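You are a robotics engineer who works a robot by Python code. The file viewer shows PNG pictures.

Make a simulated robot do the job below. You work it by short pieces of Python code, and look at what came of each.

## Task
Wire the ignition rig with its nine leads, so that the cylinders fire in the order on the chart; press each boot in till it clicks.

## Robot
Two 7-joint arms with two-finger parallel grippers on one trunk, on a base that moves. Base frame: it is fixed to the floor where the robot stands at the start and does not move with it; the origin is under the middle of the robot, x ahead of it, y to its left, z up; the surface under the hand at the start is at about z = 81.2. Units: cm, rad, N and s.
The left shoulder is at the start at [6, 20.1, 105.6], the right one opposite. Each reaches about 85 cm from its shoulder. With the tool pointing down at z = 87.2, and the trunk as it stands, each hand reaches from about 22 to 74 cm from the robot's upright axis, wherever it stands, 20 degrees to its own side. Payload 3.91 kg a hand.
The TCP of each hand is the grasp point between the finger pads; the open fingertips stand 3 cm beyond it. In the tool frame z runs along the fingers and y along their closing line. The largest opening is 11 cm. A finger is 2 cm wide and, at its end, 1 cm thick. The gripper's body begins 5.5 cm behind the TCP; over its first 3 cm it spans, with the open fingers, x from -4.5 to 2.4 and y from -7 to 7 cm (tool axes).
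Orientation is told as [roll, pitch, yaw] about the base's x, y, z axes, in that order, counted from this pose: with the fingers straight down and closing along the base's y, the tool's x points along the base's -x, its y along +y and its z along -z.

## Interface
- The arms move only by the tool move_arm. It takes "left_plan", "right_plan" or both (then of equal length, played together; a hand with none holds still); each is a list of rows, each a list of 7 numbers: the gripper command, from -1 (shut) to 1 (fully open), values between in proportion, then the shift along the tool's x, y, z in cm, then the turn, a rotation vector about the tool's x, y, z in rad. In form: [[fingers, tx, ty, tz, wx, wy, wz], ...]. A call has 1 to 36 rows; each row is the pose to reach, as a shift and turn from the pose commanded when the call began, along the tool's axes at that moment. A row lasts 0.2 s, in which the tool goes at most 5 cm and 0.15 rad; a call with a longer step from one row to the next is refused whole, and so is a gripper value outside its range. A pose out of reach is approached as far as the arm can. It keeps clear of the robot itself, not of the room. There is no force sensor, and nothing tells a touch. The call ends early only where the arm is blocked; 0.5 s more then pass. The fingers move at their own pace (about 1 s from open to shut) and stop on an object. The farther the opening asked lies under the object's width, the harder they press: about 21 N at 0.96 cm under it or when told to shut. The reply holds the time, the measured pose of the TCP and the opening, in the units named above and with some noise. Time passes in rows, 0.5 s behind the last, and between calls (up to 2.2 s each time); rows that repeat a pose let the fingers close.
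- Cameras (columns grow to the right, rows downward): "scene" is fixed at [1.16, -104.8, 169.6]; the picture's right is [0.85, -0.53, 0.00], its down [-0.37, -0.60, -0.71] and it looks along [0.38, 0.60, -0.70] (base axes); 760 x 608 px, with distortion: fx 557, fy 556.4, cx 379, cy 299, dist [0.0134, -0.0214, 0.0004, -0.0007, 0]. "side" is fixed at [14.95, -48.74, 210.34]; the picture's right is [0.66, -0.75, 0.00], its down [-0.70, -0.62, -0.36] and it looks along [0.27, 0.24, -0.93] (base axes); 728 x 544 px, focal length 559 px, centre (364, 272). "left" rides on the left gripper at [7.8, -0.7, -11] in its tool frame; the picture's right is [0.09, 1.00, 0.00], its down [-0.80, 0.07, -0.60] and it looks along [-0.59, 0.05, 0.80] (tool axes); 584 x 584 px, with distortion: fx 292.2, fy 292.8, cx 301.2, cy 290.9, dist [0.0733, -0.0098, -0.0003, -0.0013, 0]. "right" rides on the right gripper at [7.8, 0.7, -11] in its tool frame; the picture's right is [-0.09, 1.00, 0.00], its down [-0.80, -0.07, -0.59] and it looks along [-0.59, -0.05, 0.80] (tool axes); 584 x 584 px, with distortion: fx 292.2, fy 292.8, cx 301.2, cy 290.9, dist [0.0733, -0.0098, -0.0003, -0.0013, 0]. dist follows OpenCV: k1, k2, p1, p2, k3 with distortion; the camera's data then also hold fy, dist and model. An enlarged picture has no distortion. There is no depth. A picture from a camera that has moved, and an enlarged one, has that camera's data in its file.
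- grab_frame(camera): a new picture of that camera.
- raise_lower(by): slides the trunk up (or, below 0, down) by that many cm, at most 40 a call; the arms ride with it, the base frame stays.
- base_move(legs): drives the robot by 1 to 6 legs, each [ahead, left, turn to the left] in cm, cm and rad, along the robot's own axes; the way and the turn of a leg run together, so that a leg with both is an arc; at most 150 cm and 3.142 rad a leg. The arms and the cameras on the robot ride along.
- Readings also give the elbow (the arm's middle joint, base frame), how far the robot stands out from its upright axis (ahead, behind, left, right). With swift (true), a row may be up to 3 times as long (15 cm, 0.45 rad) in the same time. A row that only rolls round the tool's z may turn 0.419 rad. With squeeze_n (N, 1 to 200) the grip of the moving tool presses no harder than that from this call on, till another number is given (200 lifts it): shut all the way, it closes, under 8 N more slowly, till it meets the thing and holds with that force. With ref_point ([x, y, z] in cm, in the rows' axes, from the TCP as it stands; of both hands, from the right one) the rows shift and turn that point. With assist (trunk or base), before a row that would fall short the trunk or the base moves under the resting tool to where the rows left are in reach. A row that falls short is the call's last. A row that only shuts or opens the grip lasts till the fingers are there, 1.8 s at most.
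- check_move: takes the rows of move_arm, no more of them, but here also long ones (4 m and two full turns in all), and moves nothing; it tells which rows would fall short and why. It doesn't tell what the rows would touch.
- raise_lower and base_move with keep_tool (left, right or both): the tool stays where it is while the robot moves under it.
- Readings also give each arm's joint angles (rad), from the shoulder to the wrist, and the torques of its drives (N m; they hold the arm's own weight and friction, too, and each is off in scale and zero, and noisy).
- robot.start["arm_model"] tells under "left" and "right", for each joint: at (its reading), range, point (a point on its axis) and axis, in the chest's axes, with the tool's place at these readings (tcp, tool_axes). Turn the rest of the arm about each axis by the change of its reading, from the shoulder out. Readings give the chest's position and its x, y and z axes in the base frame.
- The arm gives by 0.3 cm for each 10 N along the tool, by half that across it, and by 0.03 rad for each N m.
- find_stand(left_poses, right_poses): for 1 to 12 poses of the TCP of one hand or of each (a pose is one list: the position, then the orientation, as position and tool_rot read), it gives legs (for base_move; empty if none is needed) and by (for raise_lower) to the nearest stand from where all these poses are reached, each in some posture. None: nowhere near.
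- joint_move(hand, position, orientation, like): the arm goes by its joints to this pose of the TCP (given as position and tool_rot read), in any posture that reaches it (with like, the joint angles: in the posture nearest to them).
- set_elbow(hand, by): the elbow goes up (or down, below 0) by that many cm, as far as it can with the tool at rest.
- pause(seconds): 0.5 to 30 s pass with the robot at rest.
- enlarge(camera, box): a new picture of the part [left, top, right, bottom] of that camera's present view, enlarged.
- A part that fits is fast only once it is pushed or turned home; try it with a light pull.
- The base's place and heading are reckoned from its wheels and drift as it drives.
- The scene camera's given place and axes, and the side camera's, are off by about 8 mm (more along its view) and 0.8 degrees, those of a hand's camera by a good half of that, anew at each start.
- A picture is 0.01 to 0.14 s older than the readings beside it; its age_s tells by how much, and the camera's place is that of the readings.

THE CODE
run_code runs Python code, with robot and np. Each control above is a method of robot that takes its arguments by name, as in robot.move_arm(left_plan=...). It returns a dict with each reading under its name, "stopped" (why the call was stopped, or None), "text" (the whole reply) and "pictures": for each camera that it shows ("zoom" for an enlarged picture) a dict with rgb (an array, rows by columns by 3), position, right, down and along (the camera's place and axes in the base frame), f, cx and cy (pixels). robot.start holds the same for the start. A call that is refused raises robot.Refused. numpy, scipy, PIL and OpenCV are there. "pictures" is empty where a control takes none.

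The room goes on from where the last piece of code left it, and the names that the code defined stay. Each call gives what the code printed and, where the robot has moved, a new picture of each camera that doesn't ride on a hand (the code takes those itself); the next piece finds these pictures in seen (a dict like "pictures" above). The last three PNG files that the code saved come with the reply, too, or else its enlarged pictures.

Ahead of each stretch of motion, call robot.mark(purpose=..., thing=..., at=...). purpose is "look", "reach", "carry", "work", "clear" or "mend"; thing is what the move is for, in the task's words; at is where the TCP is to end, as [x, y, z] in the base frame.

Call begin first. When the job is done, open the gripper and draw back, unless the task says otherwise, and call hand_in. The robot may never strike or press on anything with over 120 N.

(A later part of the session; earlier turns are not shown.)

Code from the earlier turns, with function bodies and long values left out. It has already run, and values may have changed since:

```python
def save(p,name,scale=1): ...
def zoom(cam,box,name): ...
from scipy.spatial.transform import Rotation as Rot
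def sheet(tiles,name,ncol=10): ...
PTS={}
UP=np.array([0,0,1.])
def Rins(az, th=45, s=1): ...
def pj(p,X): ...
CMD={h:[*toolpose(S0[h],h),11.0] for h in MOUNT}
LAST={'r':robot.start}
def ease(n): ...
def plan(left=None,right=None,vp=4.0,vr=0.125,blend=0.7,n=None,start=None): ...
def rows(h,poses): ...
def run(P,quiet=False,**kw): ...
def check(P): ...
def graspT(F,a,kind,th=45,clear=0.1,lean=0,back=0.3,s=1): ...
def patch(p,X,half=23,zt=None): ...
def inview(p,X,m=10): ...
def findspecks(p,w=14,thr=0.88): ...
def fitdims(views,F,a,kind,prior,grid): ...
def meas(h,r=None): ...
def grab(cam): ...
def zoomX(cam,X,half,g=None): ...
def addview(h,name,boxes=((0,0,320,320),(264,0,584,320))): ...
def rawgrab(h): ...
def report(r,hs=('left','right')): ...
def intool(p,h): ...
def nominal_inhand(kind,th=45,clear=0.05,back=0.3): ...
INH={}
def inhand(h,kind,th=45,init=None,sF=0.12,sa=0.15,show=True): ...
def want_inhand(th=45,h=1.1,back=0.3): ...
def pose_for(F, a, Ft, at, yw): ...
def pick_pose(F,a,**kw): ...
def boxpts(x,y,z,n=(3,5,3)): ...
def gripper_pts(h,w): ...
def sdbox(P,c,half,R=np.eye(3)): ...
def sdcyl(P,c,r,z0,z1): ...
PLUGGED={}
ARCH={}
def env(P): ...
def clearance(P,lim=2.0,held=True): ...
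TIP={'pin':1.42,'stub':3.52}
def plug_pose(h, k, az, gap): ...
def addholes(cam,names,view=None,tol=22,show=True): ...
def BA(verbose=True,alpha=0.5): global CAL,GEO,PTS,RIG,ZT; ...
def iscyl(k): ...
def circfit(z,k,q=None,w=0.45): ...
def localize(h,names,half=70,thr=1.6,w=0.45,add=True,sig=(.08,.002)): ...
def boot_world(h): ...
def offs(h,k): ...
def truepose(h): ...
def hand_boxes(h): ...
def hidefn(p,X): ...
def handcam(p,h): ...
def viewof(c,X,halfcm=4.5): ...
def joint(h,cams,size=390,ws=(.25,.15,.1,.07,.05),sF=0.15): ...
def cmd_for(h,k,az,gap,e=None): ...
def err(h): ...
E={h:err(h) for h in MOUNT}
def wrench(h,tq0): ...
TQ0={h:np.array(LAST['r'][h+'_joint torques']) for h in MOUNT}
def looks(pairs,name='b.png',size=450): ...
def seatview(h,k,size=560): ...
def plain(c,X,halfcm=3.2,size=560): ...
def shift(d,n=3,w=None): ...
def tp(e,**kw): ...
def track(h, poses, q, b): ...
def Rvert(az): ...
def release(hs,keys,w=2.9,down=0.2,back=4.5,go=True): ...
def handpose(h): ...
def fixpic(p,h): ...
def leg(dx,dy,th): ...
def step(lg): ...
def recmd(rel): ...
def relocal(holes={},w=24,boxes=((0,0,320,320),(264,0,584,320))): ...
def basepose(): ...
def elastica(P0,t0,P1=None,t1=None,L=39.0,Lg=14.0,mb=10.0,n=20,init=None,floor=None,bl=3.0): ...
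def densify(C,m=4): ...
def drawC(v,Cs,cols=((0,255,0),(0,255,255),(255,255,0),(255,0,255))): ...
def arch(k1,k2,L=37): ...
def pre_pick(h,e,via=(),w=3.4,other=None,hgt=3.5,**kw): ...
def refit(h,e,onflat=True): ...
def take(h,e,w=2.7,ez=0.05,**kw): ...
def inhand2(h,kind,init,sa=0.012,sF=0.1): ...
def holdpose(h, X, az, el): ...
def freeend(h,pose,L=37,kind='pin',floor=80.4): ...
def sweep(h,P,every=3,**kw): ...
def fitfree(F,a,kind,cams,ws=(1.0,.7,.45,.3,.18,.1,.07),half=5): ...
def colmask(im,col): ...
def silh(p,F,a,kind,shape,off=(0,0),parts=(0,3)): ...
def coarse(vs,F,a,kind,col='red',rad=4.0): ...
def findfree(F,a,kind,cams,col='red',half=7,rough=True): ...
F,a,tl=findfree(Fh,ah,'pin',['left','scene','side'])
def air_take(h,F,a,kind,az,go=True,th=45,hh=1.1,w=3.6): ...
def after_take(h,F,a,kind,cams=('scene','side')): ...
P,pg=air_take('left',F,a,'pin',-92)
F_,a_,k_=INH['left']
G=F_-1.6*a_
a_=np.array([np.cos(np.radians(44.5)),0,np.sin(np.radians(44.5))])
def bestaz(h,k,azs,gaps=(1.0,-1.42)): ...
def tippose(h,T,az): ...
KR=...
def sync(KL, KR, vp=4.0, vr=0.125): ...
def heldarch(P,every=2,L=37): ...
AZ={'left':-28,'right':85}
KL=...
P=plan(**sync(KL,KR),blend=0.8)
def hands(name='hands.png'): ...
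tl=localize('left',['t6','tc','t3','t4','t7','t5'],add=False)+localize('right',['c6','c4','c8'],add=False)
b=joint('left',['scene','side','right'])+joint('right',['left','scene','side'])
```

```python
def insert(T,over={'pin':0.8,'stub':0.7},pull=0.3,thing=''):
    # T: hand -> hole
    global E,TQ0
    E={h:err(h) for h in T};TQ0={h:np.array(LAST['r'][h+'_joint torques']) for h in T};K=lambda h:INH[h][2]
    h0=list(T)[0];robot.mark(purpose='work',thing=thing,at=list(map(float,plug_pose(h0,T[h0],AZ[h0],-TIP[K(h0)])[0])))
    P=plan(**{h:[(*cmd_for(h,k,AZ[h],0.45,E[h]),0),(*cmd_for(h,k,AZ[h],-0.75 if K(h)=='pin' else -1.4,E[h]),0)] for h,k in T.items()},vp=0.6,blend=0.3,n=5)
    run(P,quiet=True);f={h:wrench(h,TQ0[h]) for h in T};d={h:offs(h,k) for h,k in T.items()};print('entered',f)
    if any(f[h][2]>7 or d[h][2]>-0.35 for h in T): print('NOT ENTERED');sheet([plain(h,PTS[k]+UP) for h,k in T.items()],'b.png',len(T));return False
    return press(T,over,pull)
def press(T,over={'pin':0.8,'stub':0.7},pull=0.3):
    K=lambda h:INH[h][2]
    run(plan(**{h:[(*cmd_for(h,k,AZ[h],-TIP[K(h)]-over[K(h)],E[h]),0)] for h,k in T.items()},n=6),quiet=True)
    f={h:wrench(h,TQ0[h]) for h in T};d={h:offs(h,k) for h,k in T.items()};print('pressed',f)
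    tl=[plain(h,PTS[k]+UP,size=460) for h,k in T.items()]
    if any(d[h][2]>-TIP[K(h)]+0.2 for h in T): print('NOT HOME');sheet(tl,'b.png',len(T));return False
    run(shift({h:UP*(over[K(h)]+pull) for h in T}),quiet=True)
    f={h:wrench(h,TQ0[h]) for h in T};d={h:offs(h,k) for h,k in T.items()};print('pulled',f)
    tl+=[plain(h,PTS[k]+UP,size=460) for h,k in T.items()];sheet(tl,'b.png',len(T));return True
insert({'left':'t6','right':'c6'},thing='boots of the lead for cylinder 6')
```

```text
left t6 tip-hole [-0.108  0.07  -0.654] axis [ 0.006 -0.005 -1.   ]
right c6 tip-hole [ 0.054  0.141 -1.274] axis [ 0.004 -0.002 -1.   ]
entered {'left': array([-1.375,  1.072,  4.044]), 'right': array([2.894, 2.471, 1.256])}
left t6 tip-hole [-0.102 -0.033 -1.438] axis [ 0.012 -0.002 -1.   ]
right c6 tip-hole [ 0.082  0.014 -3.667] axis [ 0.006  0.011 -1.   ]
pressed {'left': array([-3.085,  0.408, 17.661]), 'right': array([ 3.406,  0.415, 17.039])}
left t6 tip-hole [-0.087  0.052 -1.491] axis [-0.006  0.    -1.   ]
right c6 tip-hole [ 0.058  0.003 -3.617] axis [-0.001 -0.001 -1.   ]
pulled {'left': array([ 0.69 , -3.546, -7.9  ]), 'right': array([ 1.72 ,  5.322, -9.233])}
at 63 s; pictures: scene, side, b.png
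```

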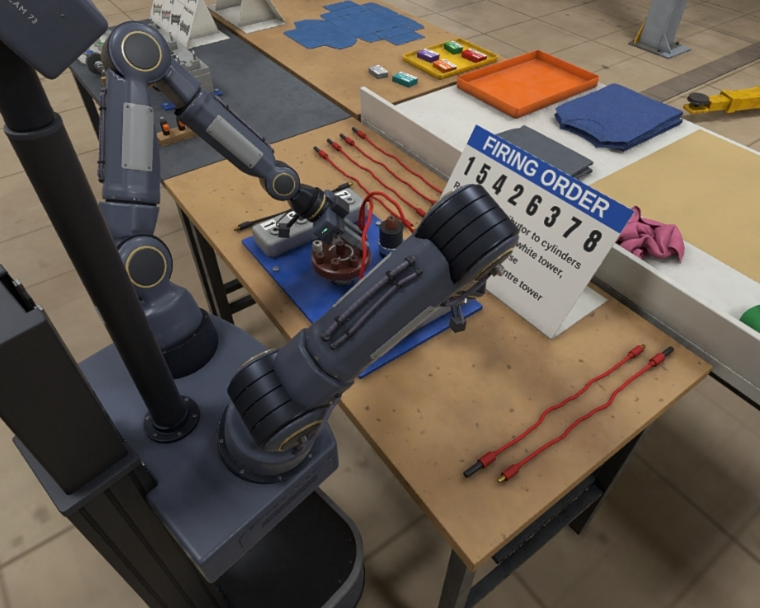

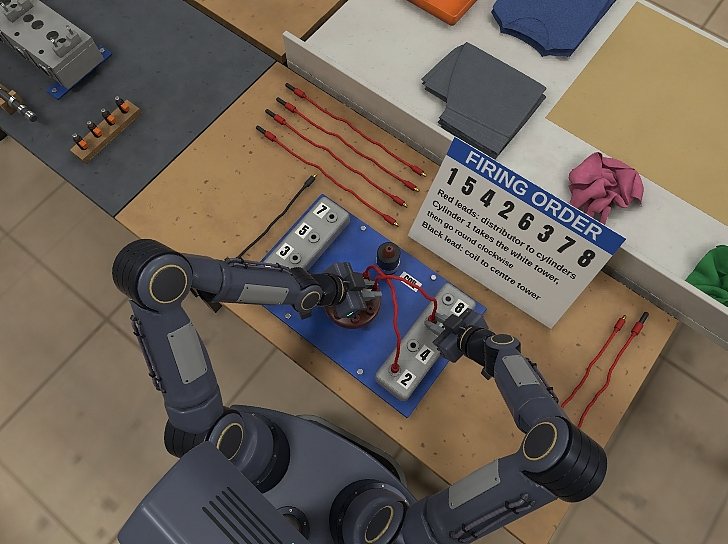

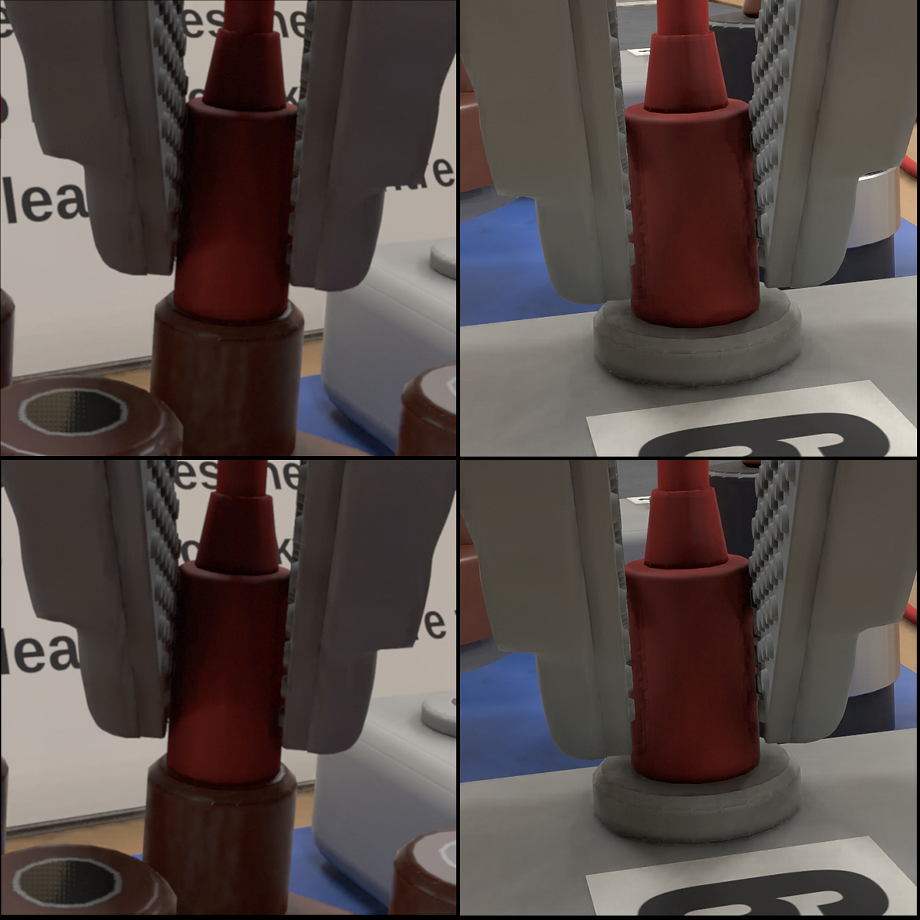

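```python
PLUGGED.update(t6=1,c6=1);ARCH['6']=arch('t6','c6')
def release(hs,keys,w={'left':2.5,'right':2.8},down=0.25,back=5.0,**kw):
    st={h:[CMD[h][0]-UP*down,CMD[h][1],w[h]] for h in hs}
    K={h:[(st[h][0]-st[h][1][:,2]*back,st[h][1],w[h],0.6)]+list(keys[h]) for h in hs}
    P=plan(**K,start=st,**kw)
    for h in hs: P[h]=[[st[h][0],st[h][1],0.0],[st[h][0],st[h][1],w[h]]]+P[h]
    return P
Fw,aw=np.array([43.65,-55.7,97.3]),np.array([0.013,0.154,-0.988])
pw,Rw=pose_for(Fw,aw,*want_inhand(),Rins(-92)[:,1]);WAITL=(pw-Rw[:,2]*14+UP*3,Rw,4.0)
pg,Rg=tp('R2s',clear=0.03)
P=release(['left','right'],{'left':[(np.array([39,-21,110.]),Rins(-45,50),3.0),(np.array([40,-32,116.]),Rins(-70,52),3.5),WAITL],
   'right':[(np.array([49,-55,98.]),Rins(60,65),3.2),(np.array([45,-70,94.]),Rins(15,110),3.2),(pg+UP*3.5,Rg,3.0)]},w={'left':2.3,'right':2.8})
check(P);clearance(P,held=False)
```

```text
23 rows: every row is in reach
left 23 rows; near: {('finger', 'towers'): (0.1, 0), ('finger', 'boot t2'): (0.2, 1), ('finger', 'boot t6'): (-0.3, 0), ('finger', 'cable 2'): (0.8, 1), ('finger', 'cable 6'): (0.6, 0), ('body', 'cable 2'): (1.2, 0)}
right 23 rows; near: {('finger', 'bank'): (0.8, 0), ('finger', 'boot c6'): (-0.1, 0), ('finger', 'cable 6'): (0.7, 0), ('body', 'cable 6'): (2.0, 1)}
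hands apart 11.4 boot gap [15. 15. 16. 18. 20. 23. 26. 29. 32. 35. 37. 38. 39. 39. 40. 40. 40. 40. 40. 40. 40. 40. 40.]
at 63 s; pictures: scene, side
```

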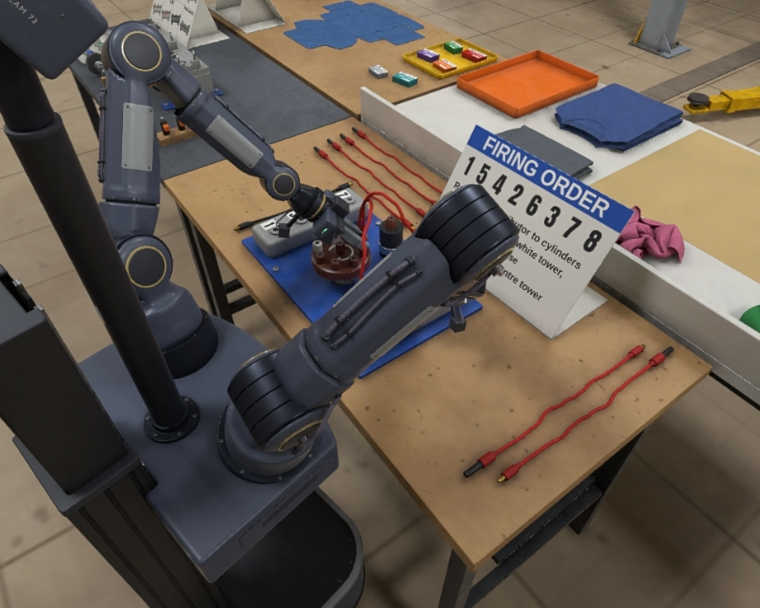

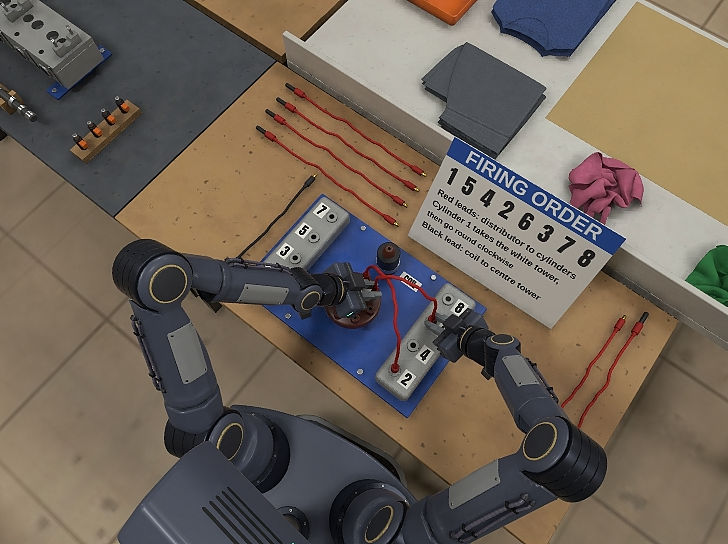

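```python
robot.mark(purpose='clear',thing='red lead of cylinder 6',at=list(map(float,P['left'][5][0])))
def run2(P,n,mark,**kw):
    # one flowing motion whose purpose changes after n rows
    run({h:P[h][:n] for h in P},quiet=True);robot.mark(**mark);return run({h:P[h][n:] for h in P},**kw)
r=run(P);INH.clear()
save(refit('right','R2s'),'b.png')
zs=zoom('scene',[300,160,480,340],'zs.png');zd=zoom('side',[310,230,480,400],'zd.png')
```

```text
t 68.8 stopped None chest [2.3, -42.86, 105.52]
left [ 43.844 -46.302 115.286] d [-0.037 -0.077  0.32 ] dr [-8.1 -3.3  3.8] w 3.97 df [-0.04  0.27 -0.05] 
   q [-0.096, 0.791, 1.035, 1.37, -0.403, 1.187, -0.771] el [24.86, -10.34, 128.56] 
   tq [-3.71, -12.59, 5.49, -4.52, 0.48, -0.44, -0.01]
right [ 44.12  -73.906  86.413] d [ 0.008 -0.167  0.053] dr [-1.  -5.3  2.8] w 3.03 df [ 0.08 -0.12 -0.13] 
   q [0.079, 0.901, -0.702, 1.501, -0.045, 1.422, -0.365] el [40.52, -63.29, 124.39] 
   tq [-3.81, -15.59, -1.18, -2.96, -0.41, 0.56, 0.0]
R2s moved [-0.069 -0.127  0.001] 0.4
at 69 s; pictures: scene, side, b.png, zs.png, zd.png
```

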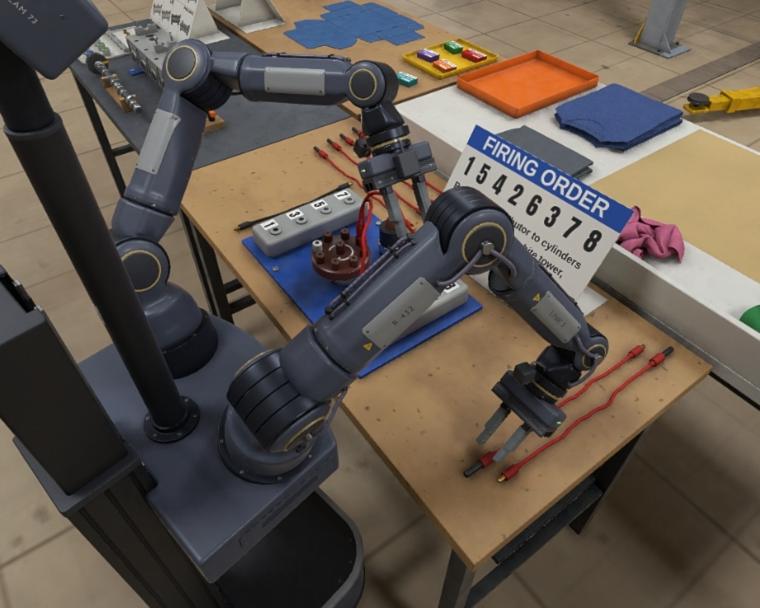

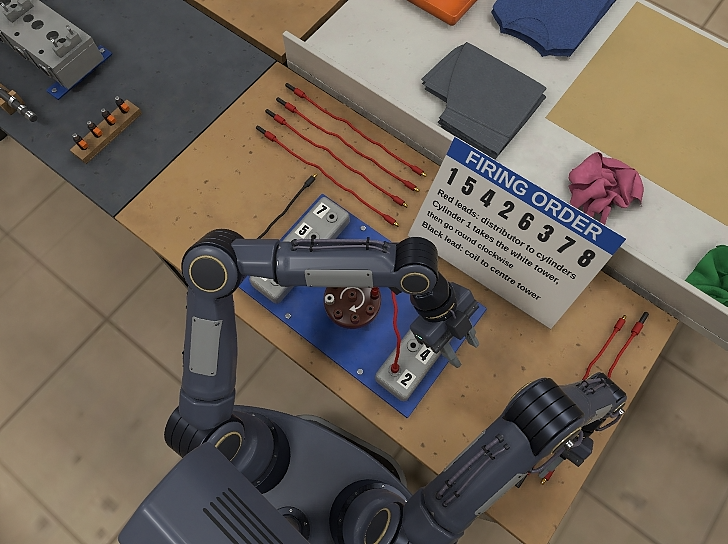

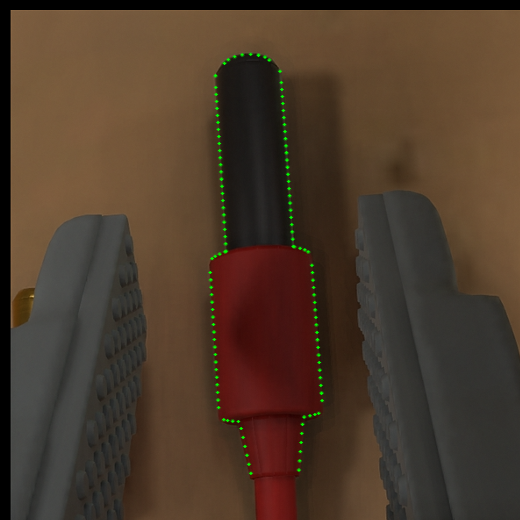

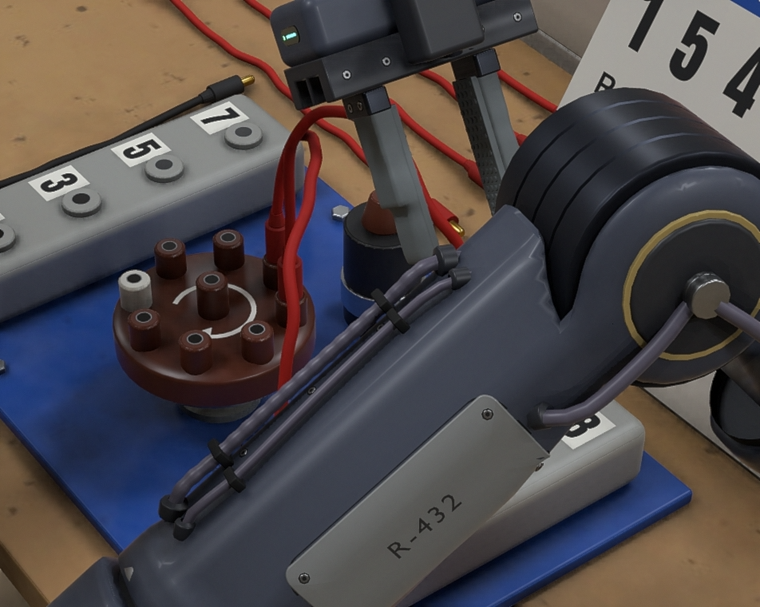

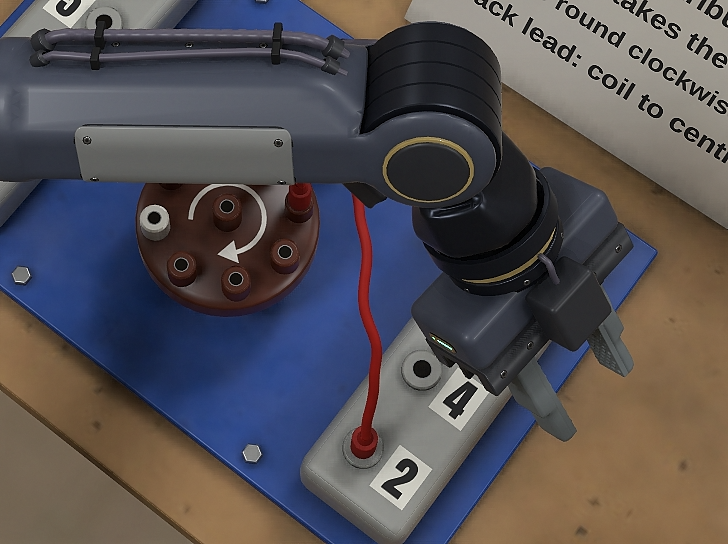

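```python
def freeend(h,pose,L=37,kind='pin',floor=80.4):
    p,R=pose[:2];F,a,k=INH[h];C,U=elastica(p+R@(F-3.8*a),-R@a,L=L,Lg=13.3,mb=8 if kind=='pin' else 12,bl=2.6 if kind=='pin' else 3.7,floor=floor)
    return C[-1]+3.8*U[-1],U[-1],C
robot.mark(purpose='reach',thing='plug boot of a red lead',at=list(map(float,tp('R2s')[0])))
t0=take('right','R2s',w=2.6)
p0,R0_=CMD['right'][:2]
KR=[(p0+[0.5,0.2,4],R0_,0,.7),(*holdpose('right',[46,-72.5,107],8,40),0,.65),(*holdpose('right',[44,-73.5,118],38,60),0,.7),(*holdpose('right',[41,-75,123],80,68),0,.55)]
P=plan(right=KR,blend=1.2);check(P);clearance(P);sweep('right',P,every=4)
assert 1.5<LAST['r']['right_width']<1.8
robot.mark(purpose='carry',thing='red lead for cylinder 4',at=list(map(float,KR[-1][0])))
r=run(P);save(t0,'b.png')
```

```text
t 70.3 stopped None chest [2.28, -42.85, 105.56]
right [ 44.11  -73.804  82.926] d [ 0.075 -0.129  0.168] dr [-0.4 -6.6  1.6] w 1.65 df [-0.06 -0.03 -0.13] 
   q [0.11, 0.988, -0.695, 1.477, -0.012, 1.365, -0.377] el [42.16, -62.88, 122.07] 
   tq [-3.87, -14.58, -0.7, -2.69, 0.05, 0.3, 0.03]
corner z 80.1
right in hand F [ 0.795 -0.003  3.685] a [ 0.714 -0.005  0.7  ] tilt 44.4 off-axis 0.03 along -0.03
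30 rows: every row is in reach
right 30 rows; near: {('finger', 'table'): (1.1, 0), ('held', 'table'): (1.9, 0)}
0 free end [ 83.1 -70.9  79.7] [0.88 0.06 0.47] {}
4 free end [ 83.4 -69.7  80.3] [1.   0.09 0.03] {}
8 free end [ 78.6 -68.7  81.1] [ 0.84  0.1  -0.54] {}
12 free end [ 66.4 -67.1  81.7] [ 0.3   0.08 -0.95] {}
16 free end [ 59.6 -63.9  87.1] [ 0.13  0.08 -0.99] {}
20 free end [ 55.6 -60.3  91.1] [ 0.11  0.12 -0.99] {}
24 free end [ 50.7 -57.9  93.4] [ 0.07  0.14 -0.99] {}
28 free end [ 44.8 -56.7  95.5] [ 0.03  0.16 -0.99] {}
29 free end [ 44.2 -56.7  95.7] [ 0.03  0.16 -0.99] {}
t 77.5 stopped None chest [2.26, -42.93, 105.67]
right [ 40.256 -77.092 123.197] d [-0.379  0.046  0.025] dr [-1.4 -5.   0.3] w 1.66 df [ 0.06 -0.17 -0.19] 
   q [-0.878, -0.394, -0.963, 1.335, -0.297, 1.855, -1.361] el [9.58, -82.22, 131.73] 
   tq [-1.08, 7.94, 3.7, -4.77, 0.86, -0.17, -0.02]
at 78 s; pictures: scene, side, b.png
```

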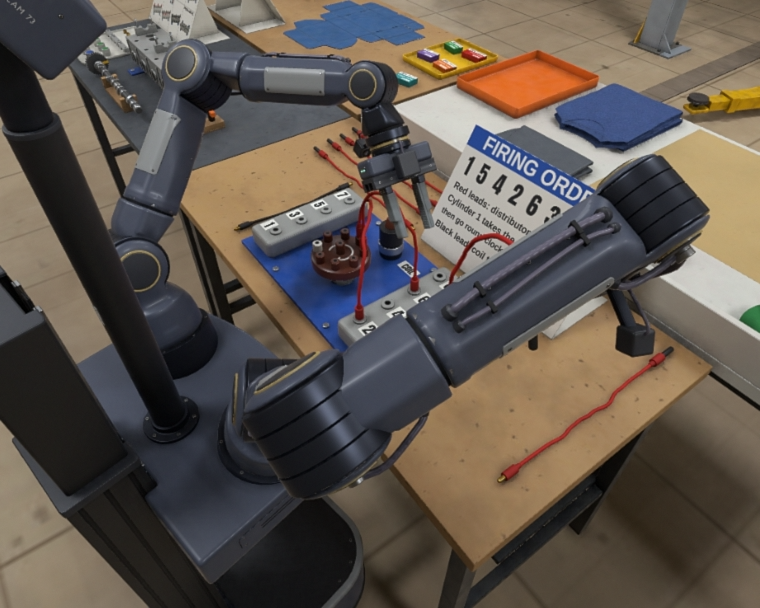

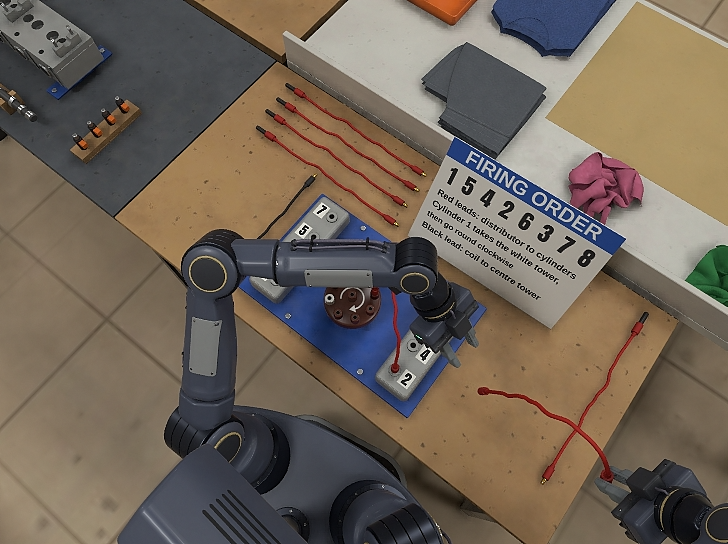

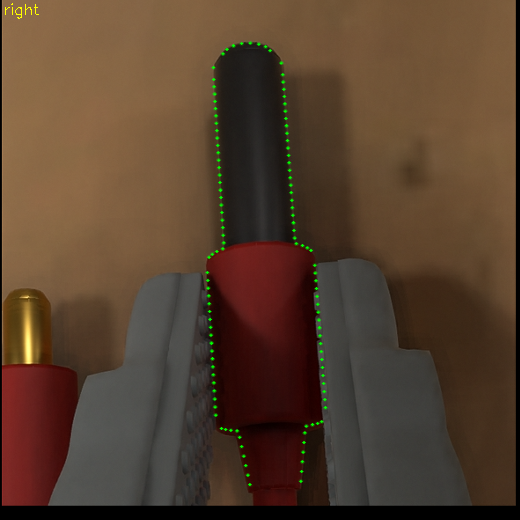

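```python
F,a,tl=findfree(Fw,aw,'pin',['left','scene','side']);sheet(tl,'b.png',3)
```

```text
coarse res [1.78 2.22 2.79]
free boot [ 43.52  -52.505 100.808] [-0.01   0.053 -0.999]
at 78 s; pictures: b.png
```

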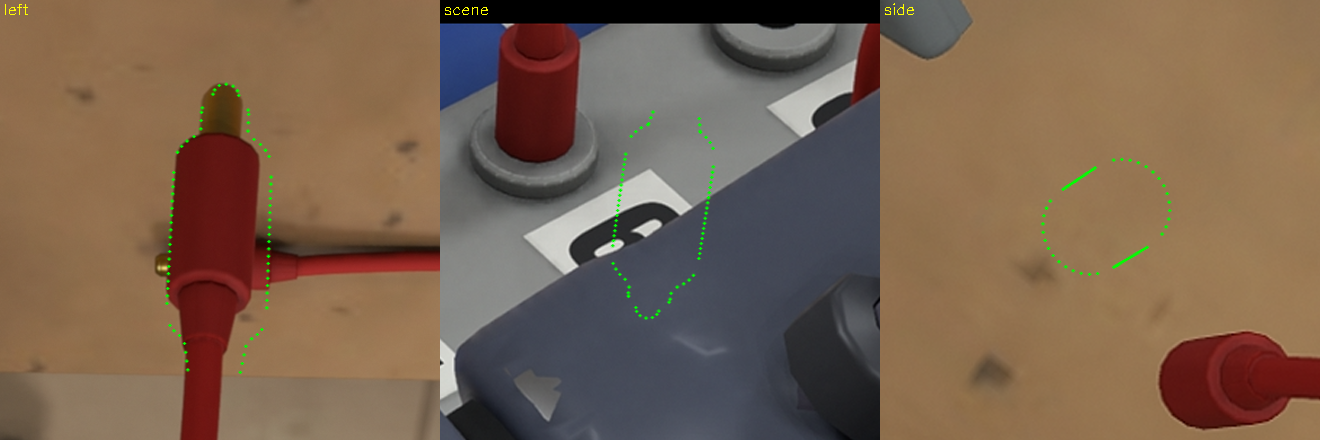

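```python
F,a,tl=findfree(Fw,aw,'pin',['left','side']);sheet(tl,'b.png',2)
P,pg=air_take('left',F,a,'pin',-92)
```

```text
coarse res [0.06 0.06]
free boot [ 43.433 -55.729  97.515] [ 0.014  0.159 -0.987]
11 rows: every row is in reach
left 11 rows; near: {}
at 78 s; pictures: scene, side, b.png
```

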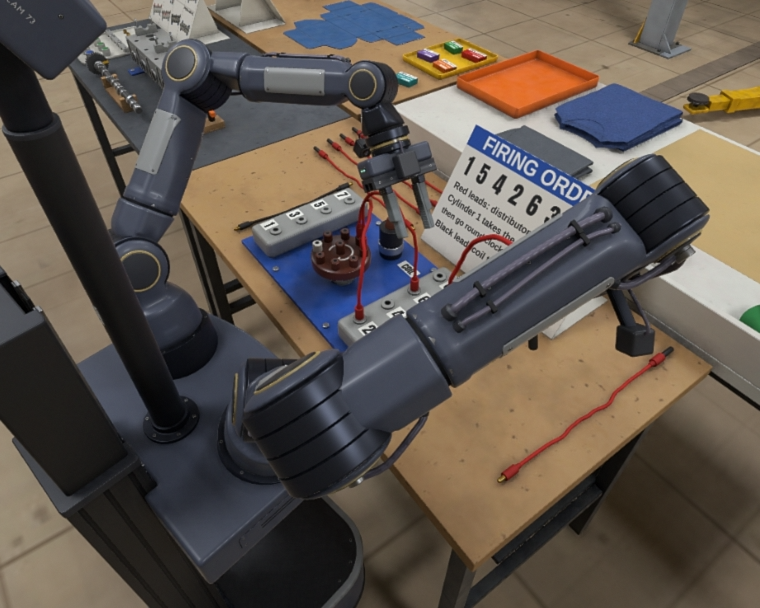

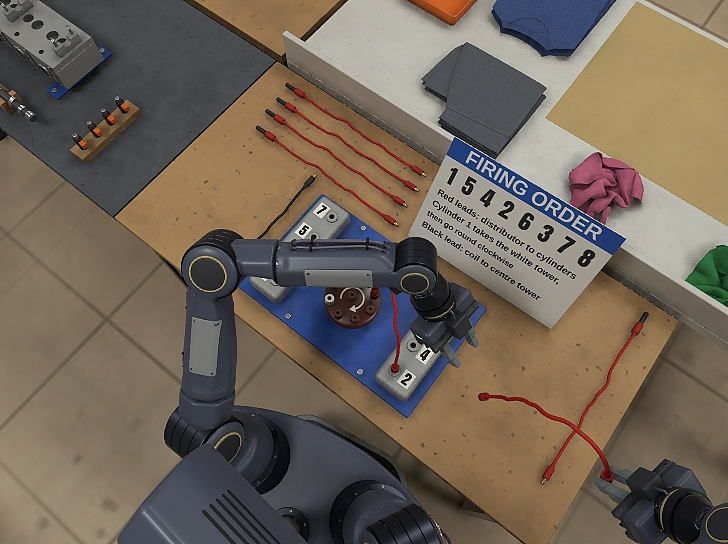

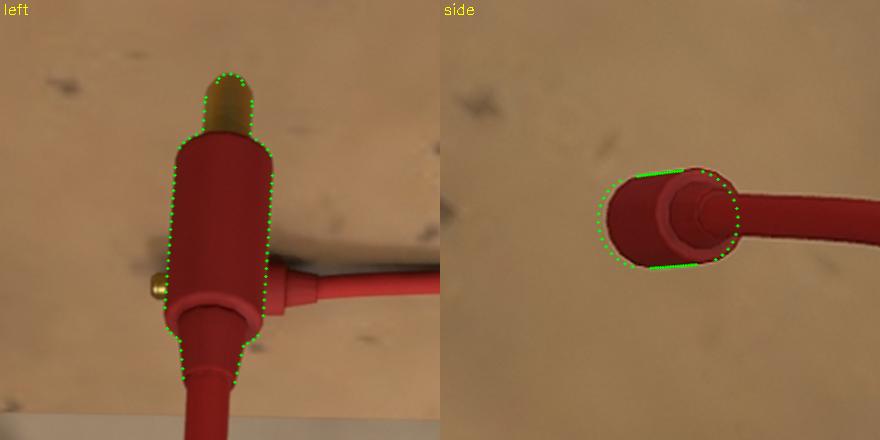

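```python
F=F+np.array([0,-0.1,-0.1]);P,pg=air_take('left',F,a,'pin',-92)
robot.mark(purpose='reach',thing='pin boot of the lead for cylinder 4',at=list(map(float,pg)))
r=run(P)
p,R=handpose('left');save(inhand2('left','pin',(R.T@(F-p),R.T@a),sa=0.015,sF=0.15),'b.png')
bestaz('left','t4',[-30,-45,-60,-75,-90]);bestaz('right','c4',[80,87,94,100])
AZ={'left':-65,'right':92}
KL=[(*tippose('left',[43,-46,111],-88),0),(*tippose('left',[44,-20,111],-70),0),(*tippose('left',[46.3,-13.5,103],-65),0,.8),(*tippose('left',[47,-15.3,95],-65),0,.7),(*plug_pose('left','t4',-65,0.9),0,.4)]
KR=[(*tippose('right',[42,-66,114],85),0),(*tippose('right',[45,-44,106],92),0),(*tippose('right',[45.2,-39.5,100],92),0,.8),(*tippose('right',[45.2,-38,92],92),0,.7),(*plug_pose('right','c4',92,1.0),0,.4)]
P=plan(**sync(KL,KR),blend=0.8);check(P);clearance(P);heldarch(P)
```

```text
11 rows: every row is in reach
left 11 rows; near: {}
t 81.1 stopped None chest [2.24, -42.91, 105.51]
left [ 43.566 -54.7   100.915] d [-0.06  -0.093  0.299] dr [-3.7 -8.6  0.8] w 1.48 df [ 0.03  0.08 -0.07] 
   q [-0.246, 1.031, 0.852, 1.497, -0.576, 0.827, -0.679] el [30.48, -15.68, 124.42] 
   tq [-4.34, -13.86, 5.8, -4.04, 0.32, -0.51, 0.01]
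left in hand F [1.119 0.004 3.227] a [0.709 0.012 0.705] tilt 44.8 off-axis -0.19 along -0.2
-30 {'finger/boot t2': 1.1, 'finger/cable 2': 1.6}
-45 {'finger/boot t2': 1.5, 'finger/cable 2': 2.1}
-60 {'finger/boot t2': 1.9, 'finger/cable 2': 2.5}
-75 {'finger/boot t2': 1.7, 'finger/cable 2': 2.3}
-90 {'finger/boot t2': 1.4, 'finger/cable 2': 1.9}
80 {}
87 {}
94 {}
100 {}
22 rows: every row is in reach
left 22 rows; near: {('held', 'towers'): (0.9, 21), ('finger', 'boot t2'): (1.8, 21)}
right 22 rows; near: {('held', 'bank'): (1.5, 21)}
hands apart 19.0 boot gap [28. 26. 24. 22. 21. 21. 21. 22. 22. 23. 23. 24. 25. 25. 26. 25. 24. 23. 23. 22. 22. 22.]
[(0, 127, {}), (2, 129, {}), (4, 131, {}), (6, 131, {}), (8, 129, {}), (10, 127, {}), (12, 124, {}), (14, 119, {}), (16, 115, {}), (18, 111, {}), (20, 109, {}), (21, 109, {})]
at 81 s; pictures: scene, side, b.png
```

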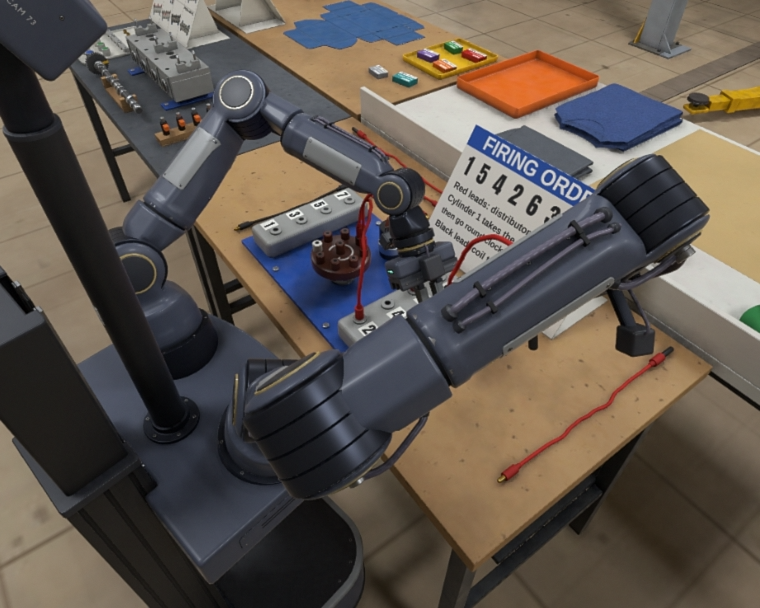

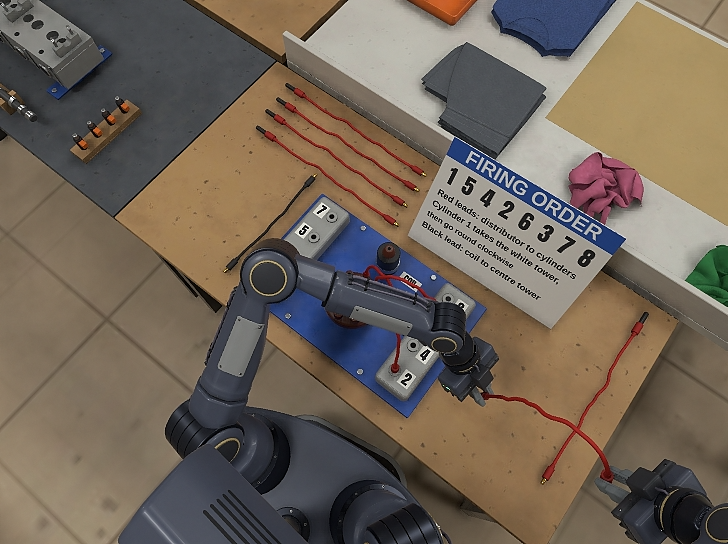

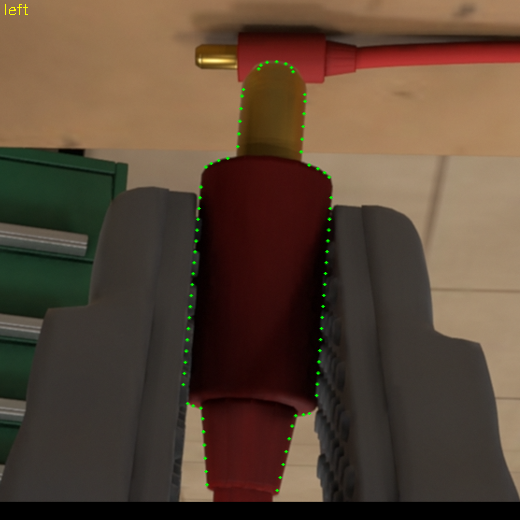

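```python
robot.mark(purpose='carry',thing='red lead for cylinder 4',at=list(map(float,KL[-1][0])))
r=run(P);hands()
tl=localize('left',['t4','tc','t5','t3','t7','t1'],add=False)+localize('right',['c4','c8'],add=False)
b=joint('left',['scene','side','right'])+joint('right',['left','side'])
offs('left','t4');offs('right','c4');sheet(tl,'h.png',9);sheet(b,'b.png',4)
```

```text
t 86.6 stopped None chest [2.26, -42.7, 105.64]
left [ 46.629 -15.17   96.21 ] d [-0.193 -0.093  0.19 ] dr [-4.1 -2.5  3.1] w 1.47 df [-0.04 -0.07 -0.06] 
   q [0.881, 0.869, 1.082, 1.703, -0.414, 0.84, -1.187] el [12.92, 7.44, 119.51] 
   tq [-3.77, -13.61, 6.51, -2.14, 0.59, -0.43, 0.04]
right [ 45.081 -39.914  94.832] d [-0.137 -0.021  0.058] dr [-1.2 -7.3 -5. ] w 1.66 df [-0.06 -0.12 -0.1 ] 
   q [-2.258, -0.86, -1.988, 2.058, -0.7, 0.548, -0.782] el [34.82, -82.49, 119.82] 
   tq [-2.87, 11.82, 5.48, -2.08, 0.61, -0.5, -0.01]
left localized: shift [ 0.097 -0.034  0.051] rot [ 1.4  1.  -1.3] res {'t4': 0.004, 'tc': 0.013, 't5': 0.03, 't3': 0.008, 't7': 0.017, 't1': 0.037}
right localized: shift [ 0.091  0.004 -0.084] rot [-0.7  1.1 -1.2] res {'c4': 0.004, 'c8': 0.005}
left joint: dF [ 0.028 -0.042 -0.023] in hand [1.1   0.012 3.278] [0.712 0.011 0.703] tilt 44.6
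right joint: dF [ 0.022 -0.137  0.105] in hand [ 0.817 -0.021  3.514] [0.718 0.004 0.697] tilt 44.2
left t4 tip-hole [-0.049 -0.186  1.128] axis [ 0.003 -0.002 -1.   ]
right c4 tip-hole [-0.002 -0.185  1.074] axis [-0.003 -0.007 -1.   ]
at 87 s; pictures: scene, side, hands.png, h.png, b.png
```

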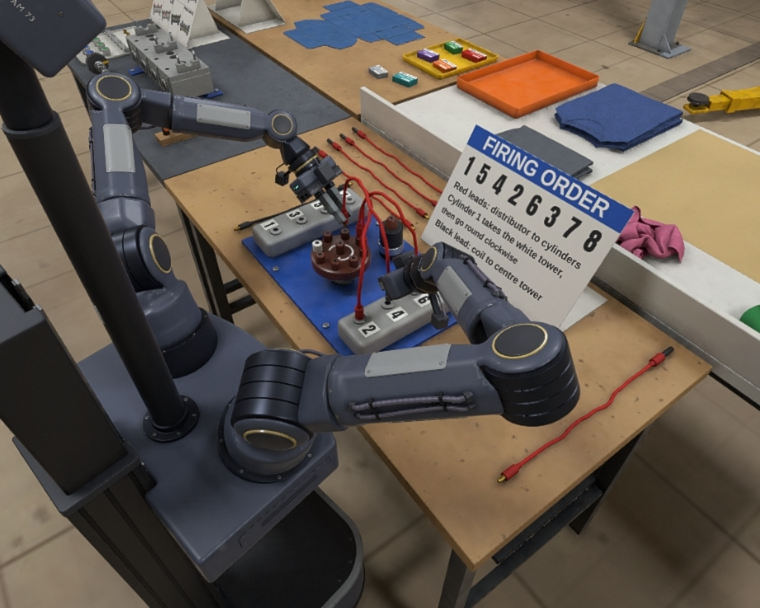

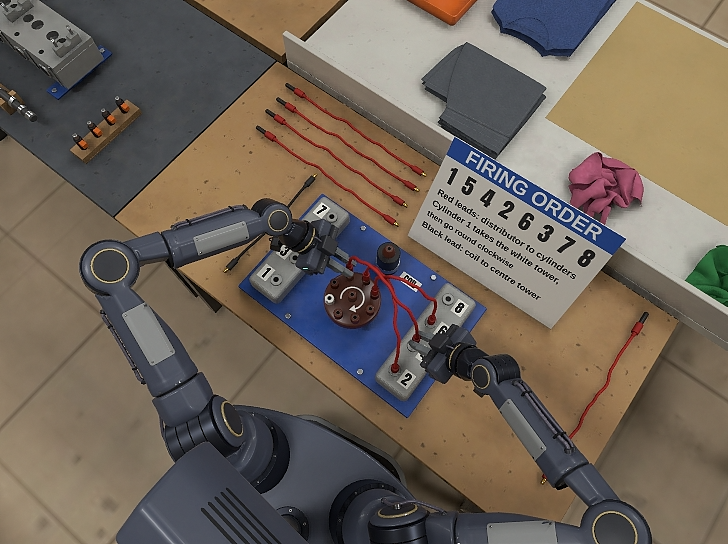

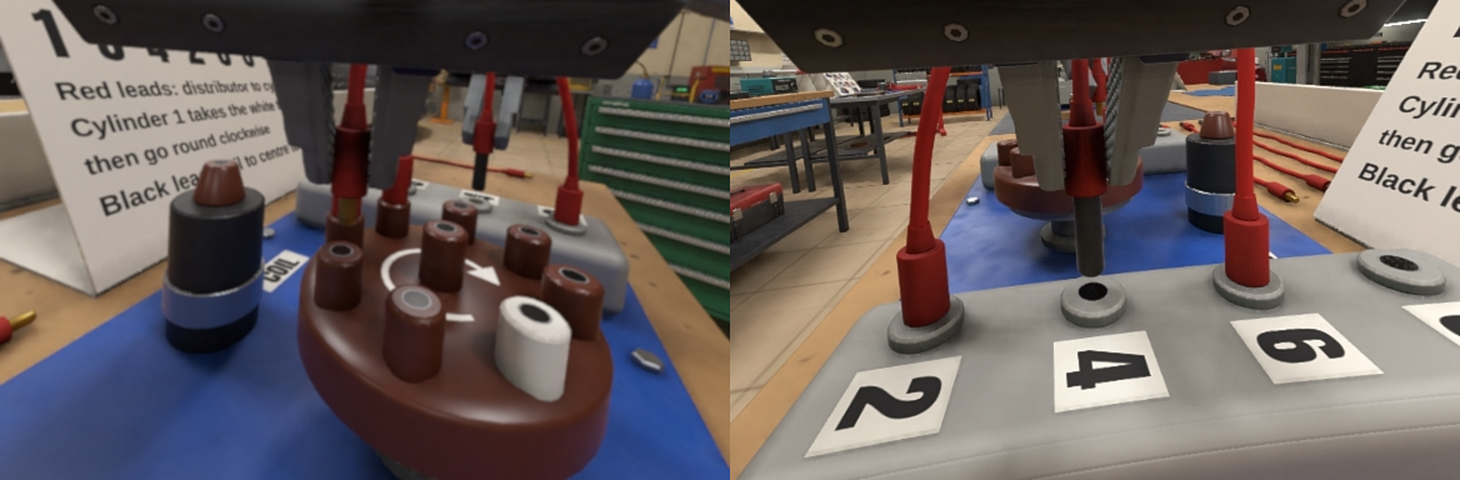

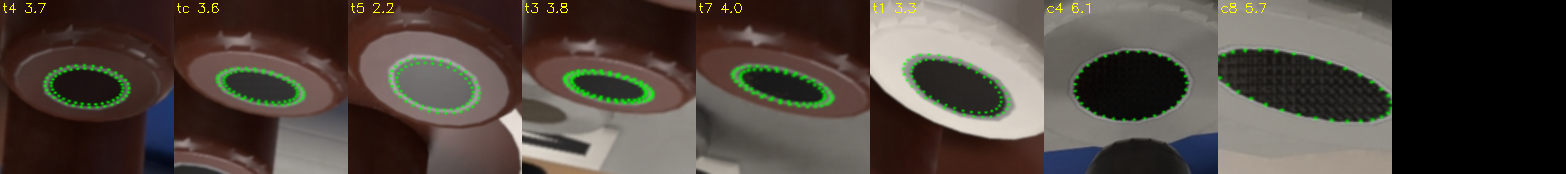

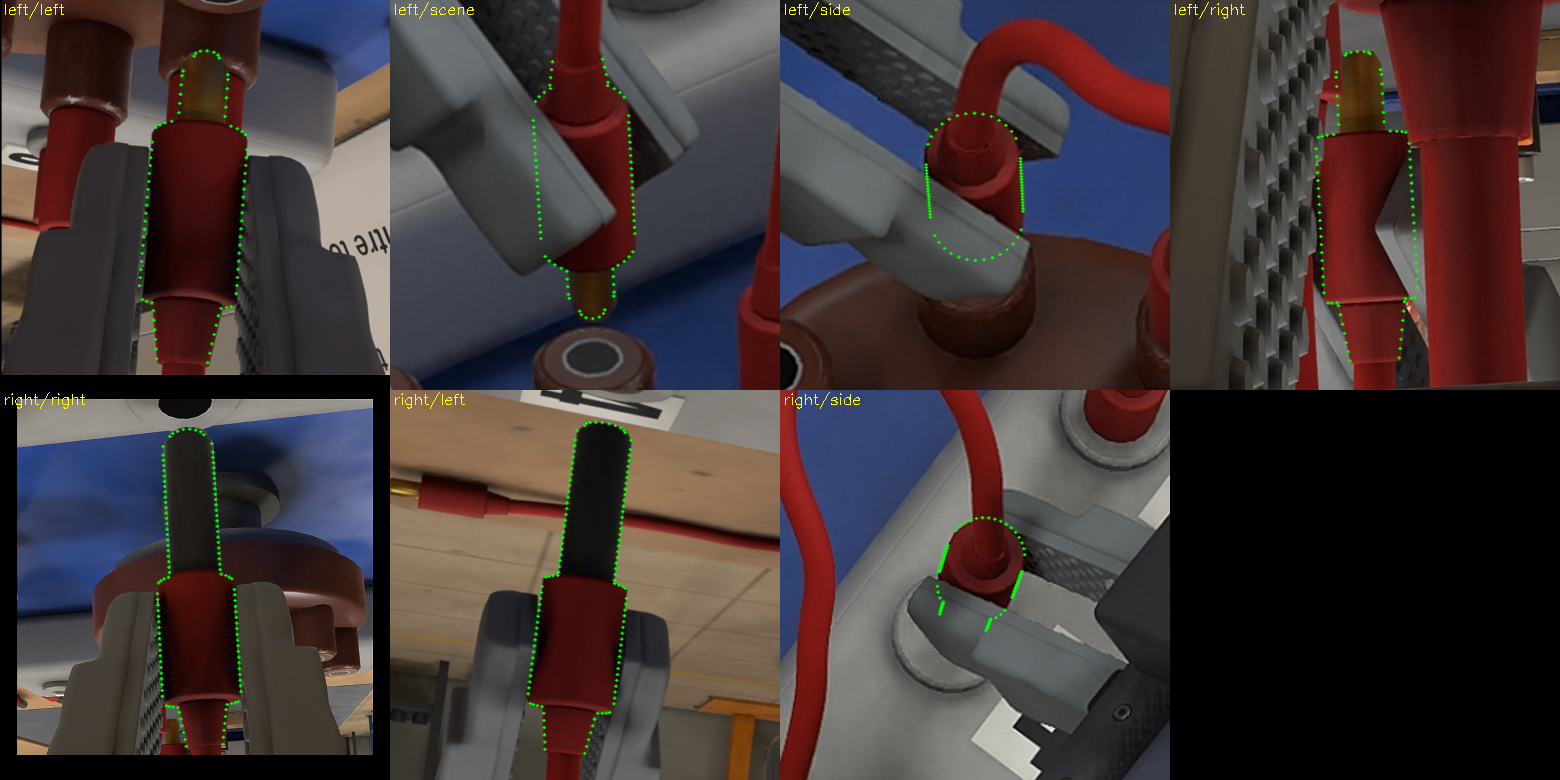

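```python
F_,a_,k_=INH['right'];INH['right']=(F_+truepose('right')[1].T@np.array([0,0.05,-0.03]),a_,k_)
check(plan(right=[(*cmd_for('right','c4',92,-4.3),0)],n=4))
insert({'left':'t4','right':'c4'},over={'pin':0.75,'stub':0.7},pull=0.25,thing='boots of the lead for cylinder 4')
```

```text
4 rows: every row is in reach
left t4 tip-hole [ 0.001  0.049 -0.69 ] axis [ 0.002 -0.003 -1.   ]
right c4 tip-hole [ 0.022  0.037 -1.298] axis [ 0.     0.007 -1.   ]
entered {'left': array([-1.405,  1.604,  4.618]), 'right': array([0.305, 0.76 , 2.96 ])}
left t4 tip-hole [-0.06   0.018 -1.481] axis [ 0.009 -0.006 -1.   ]
right c4 tip-hole [-0.023  0.046 -3.586] axis [ 0.003  0.013 -1.   ]
pressed {'left': array([-1.265,  2.913, 18.024]), 'right': array([-4.18 , -3.152, 21.661])}
left t4 tip-hole [-0.081 -0.063 -1.434] axis [-0.002  0.001 -1.   ]
right c4 tip-hole [ 0.008  0.106 -3.531] axis [-0.002  0.001 -1.   ]
pulled {'left': array([-0.465, -0.123, -6.805]), 'right': array([ 0.96 ,  3.301, -6.285])}
at 90 s; pictures: scene, side, b.png
```

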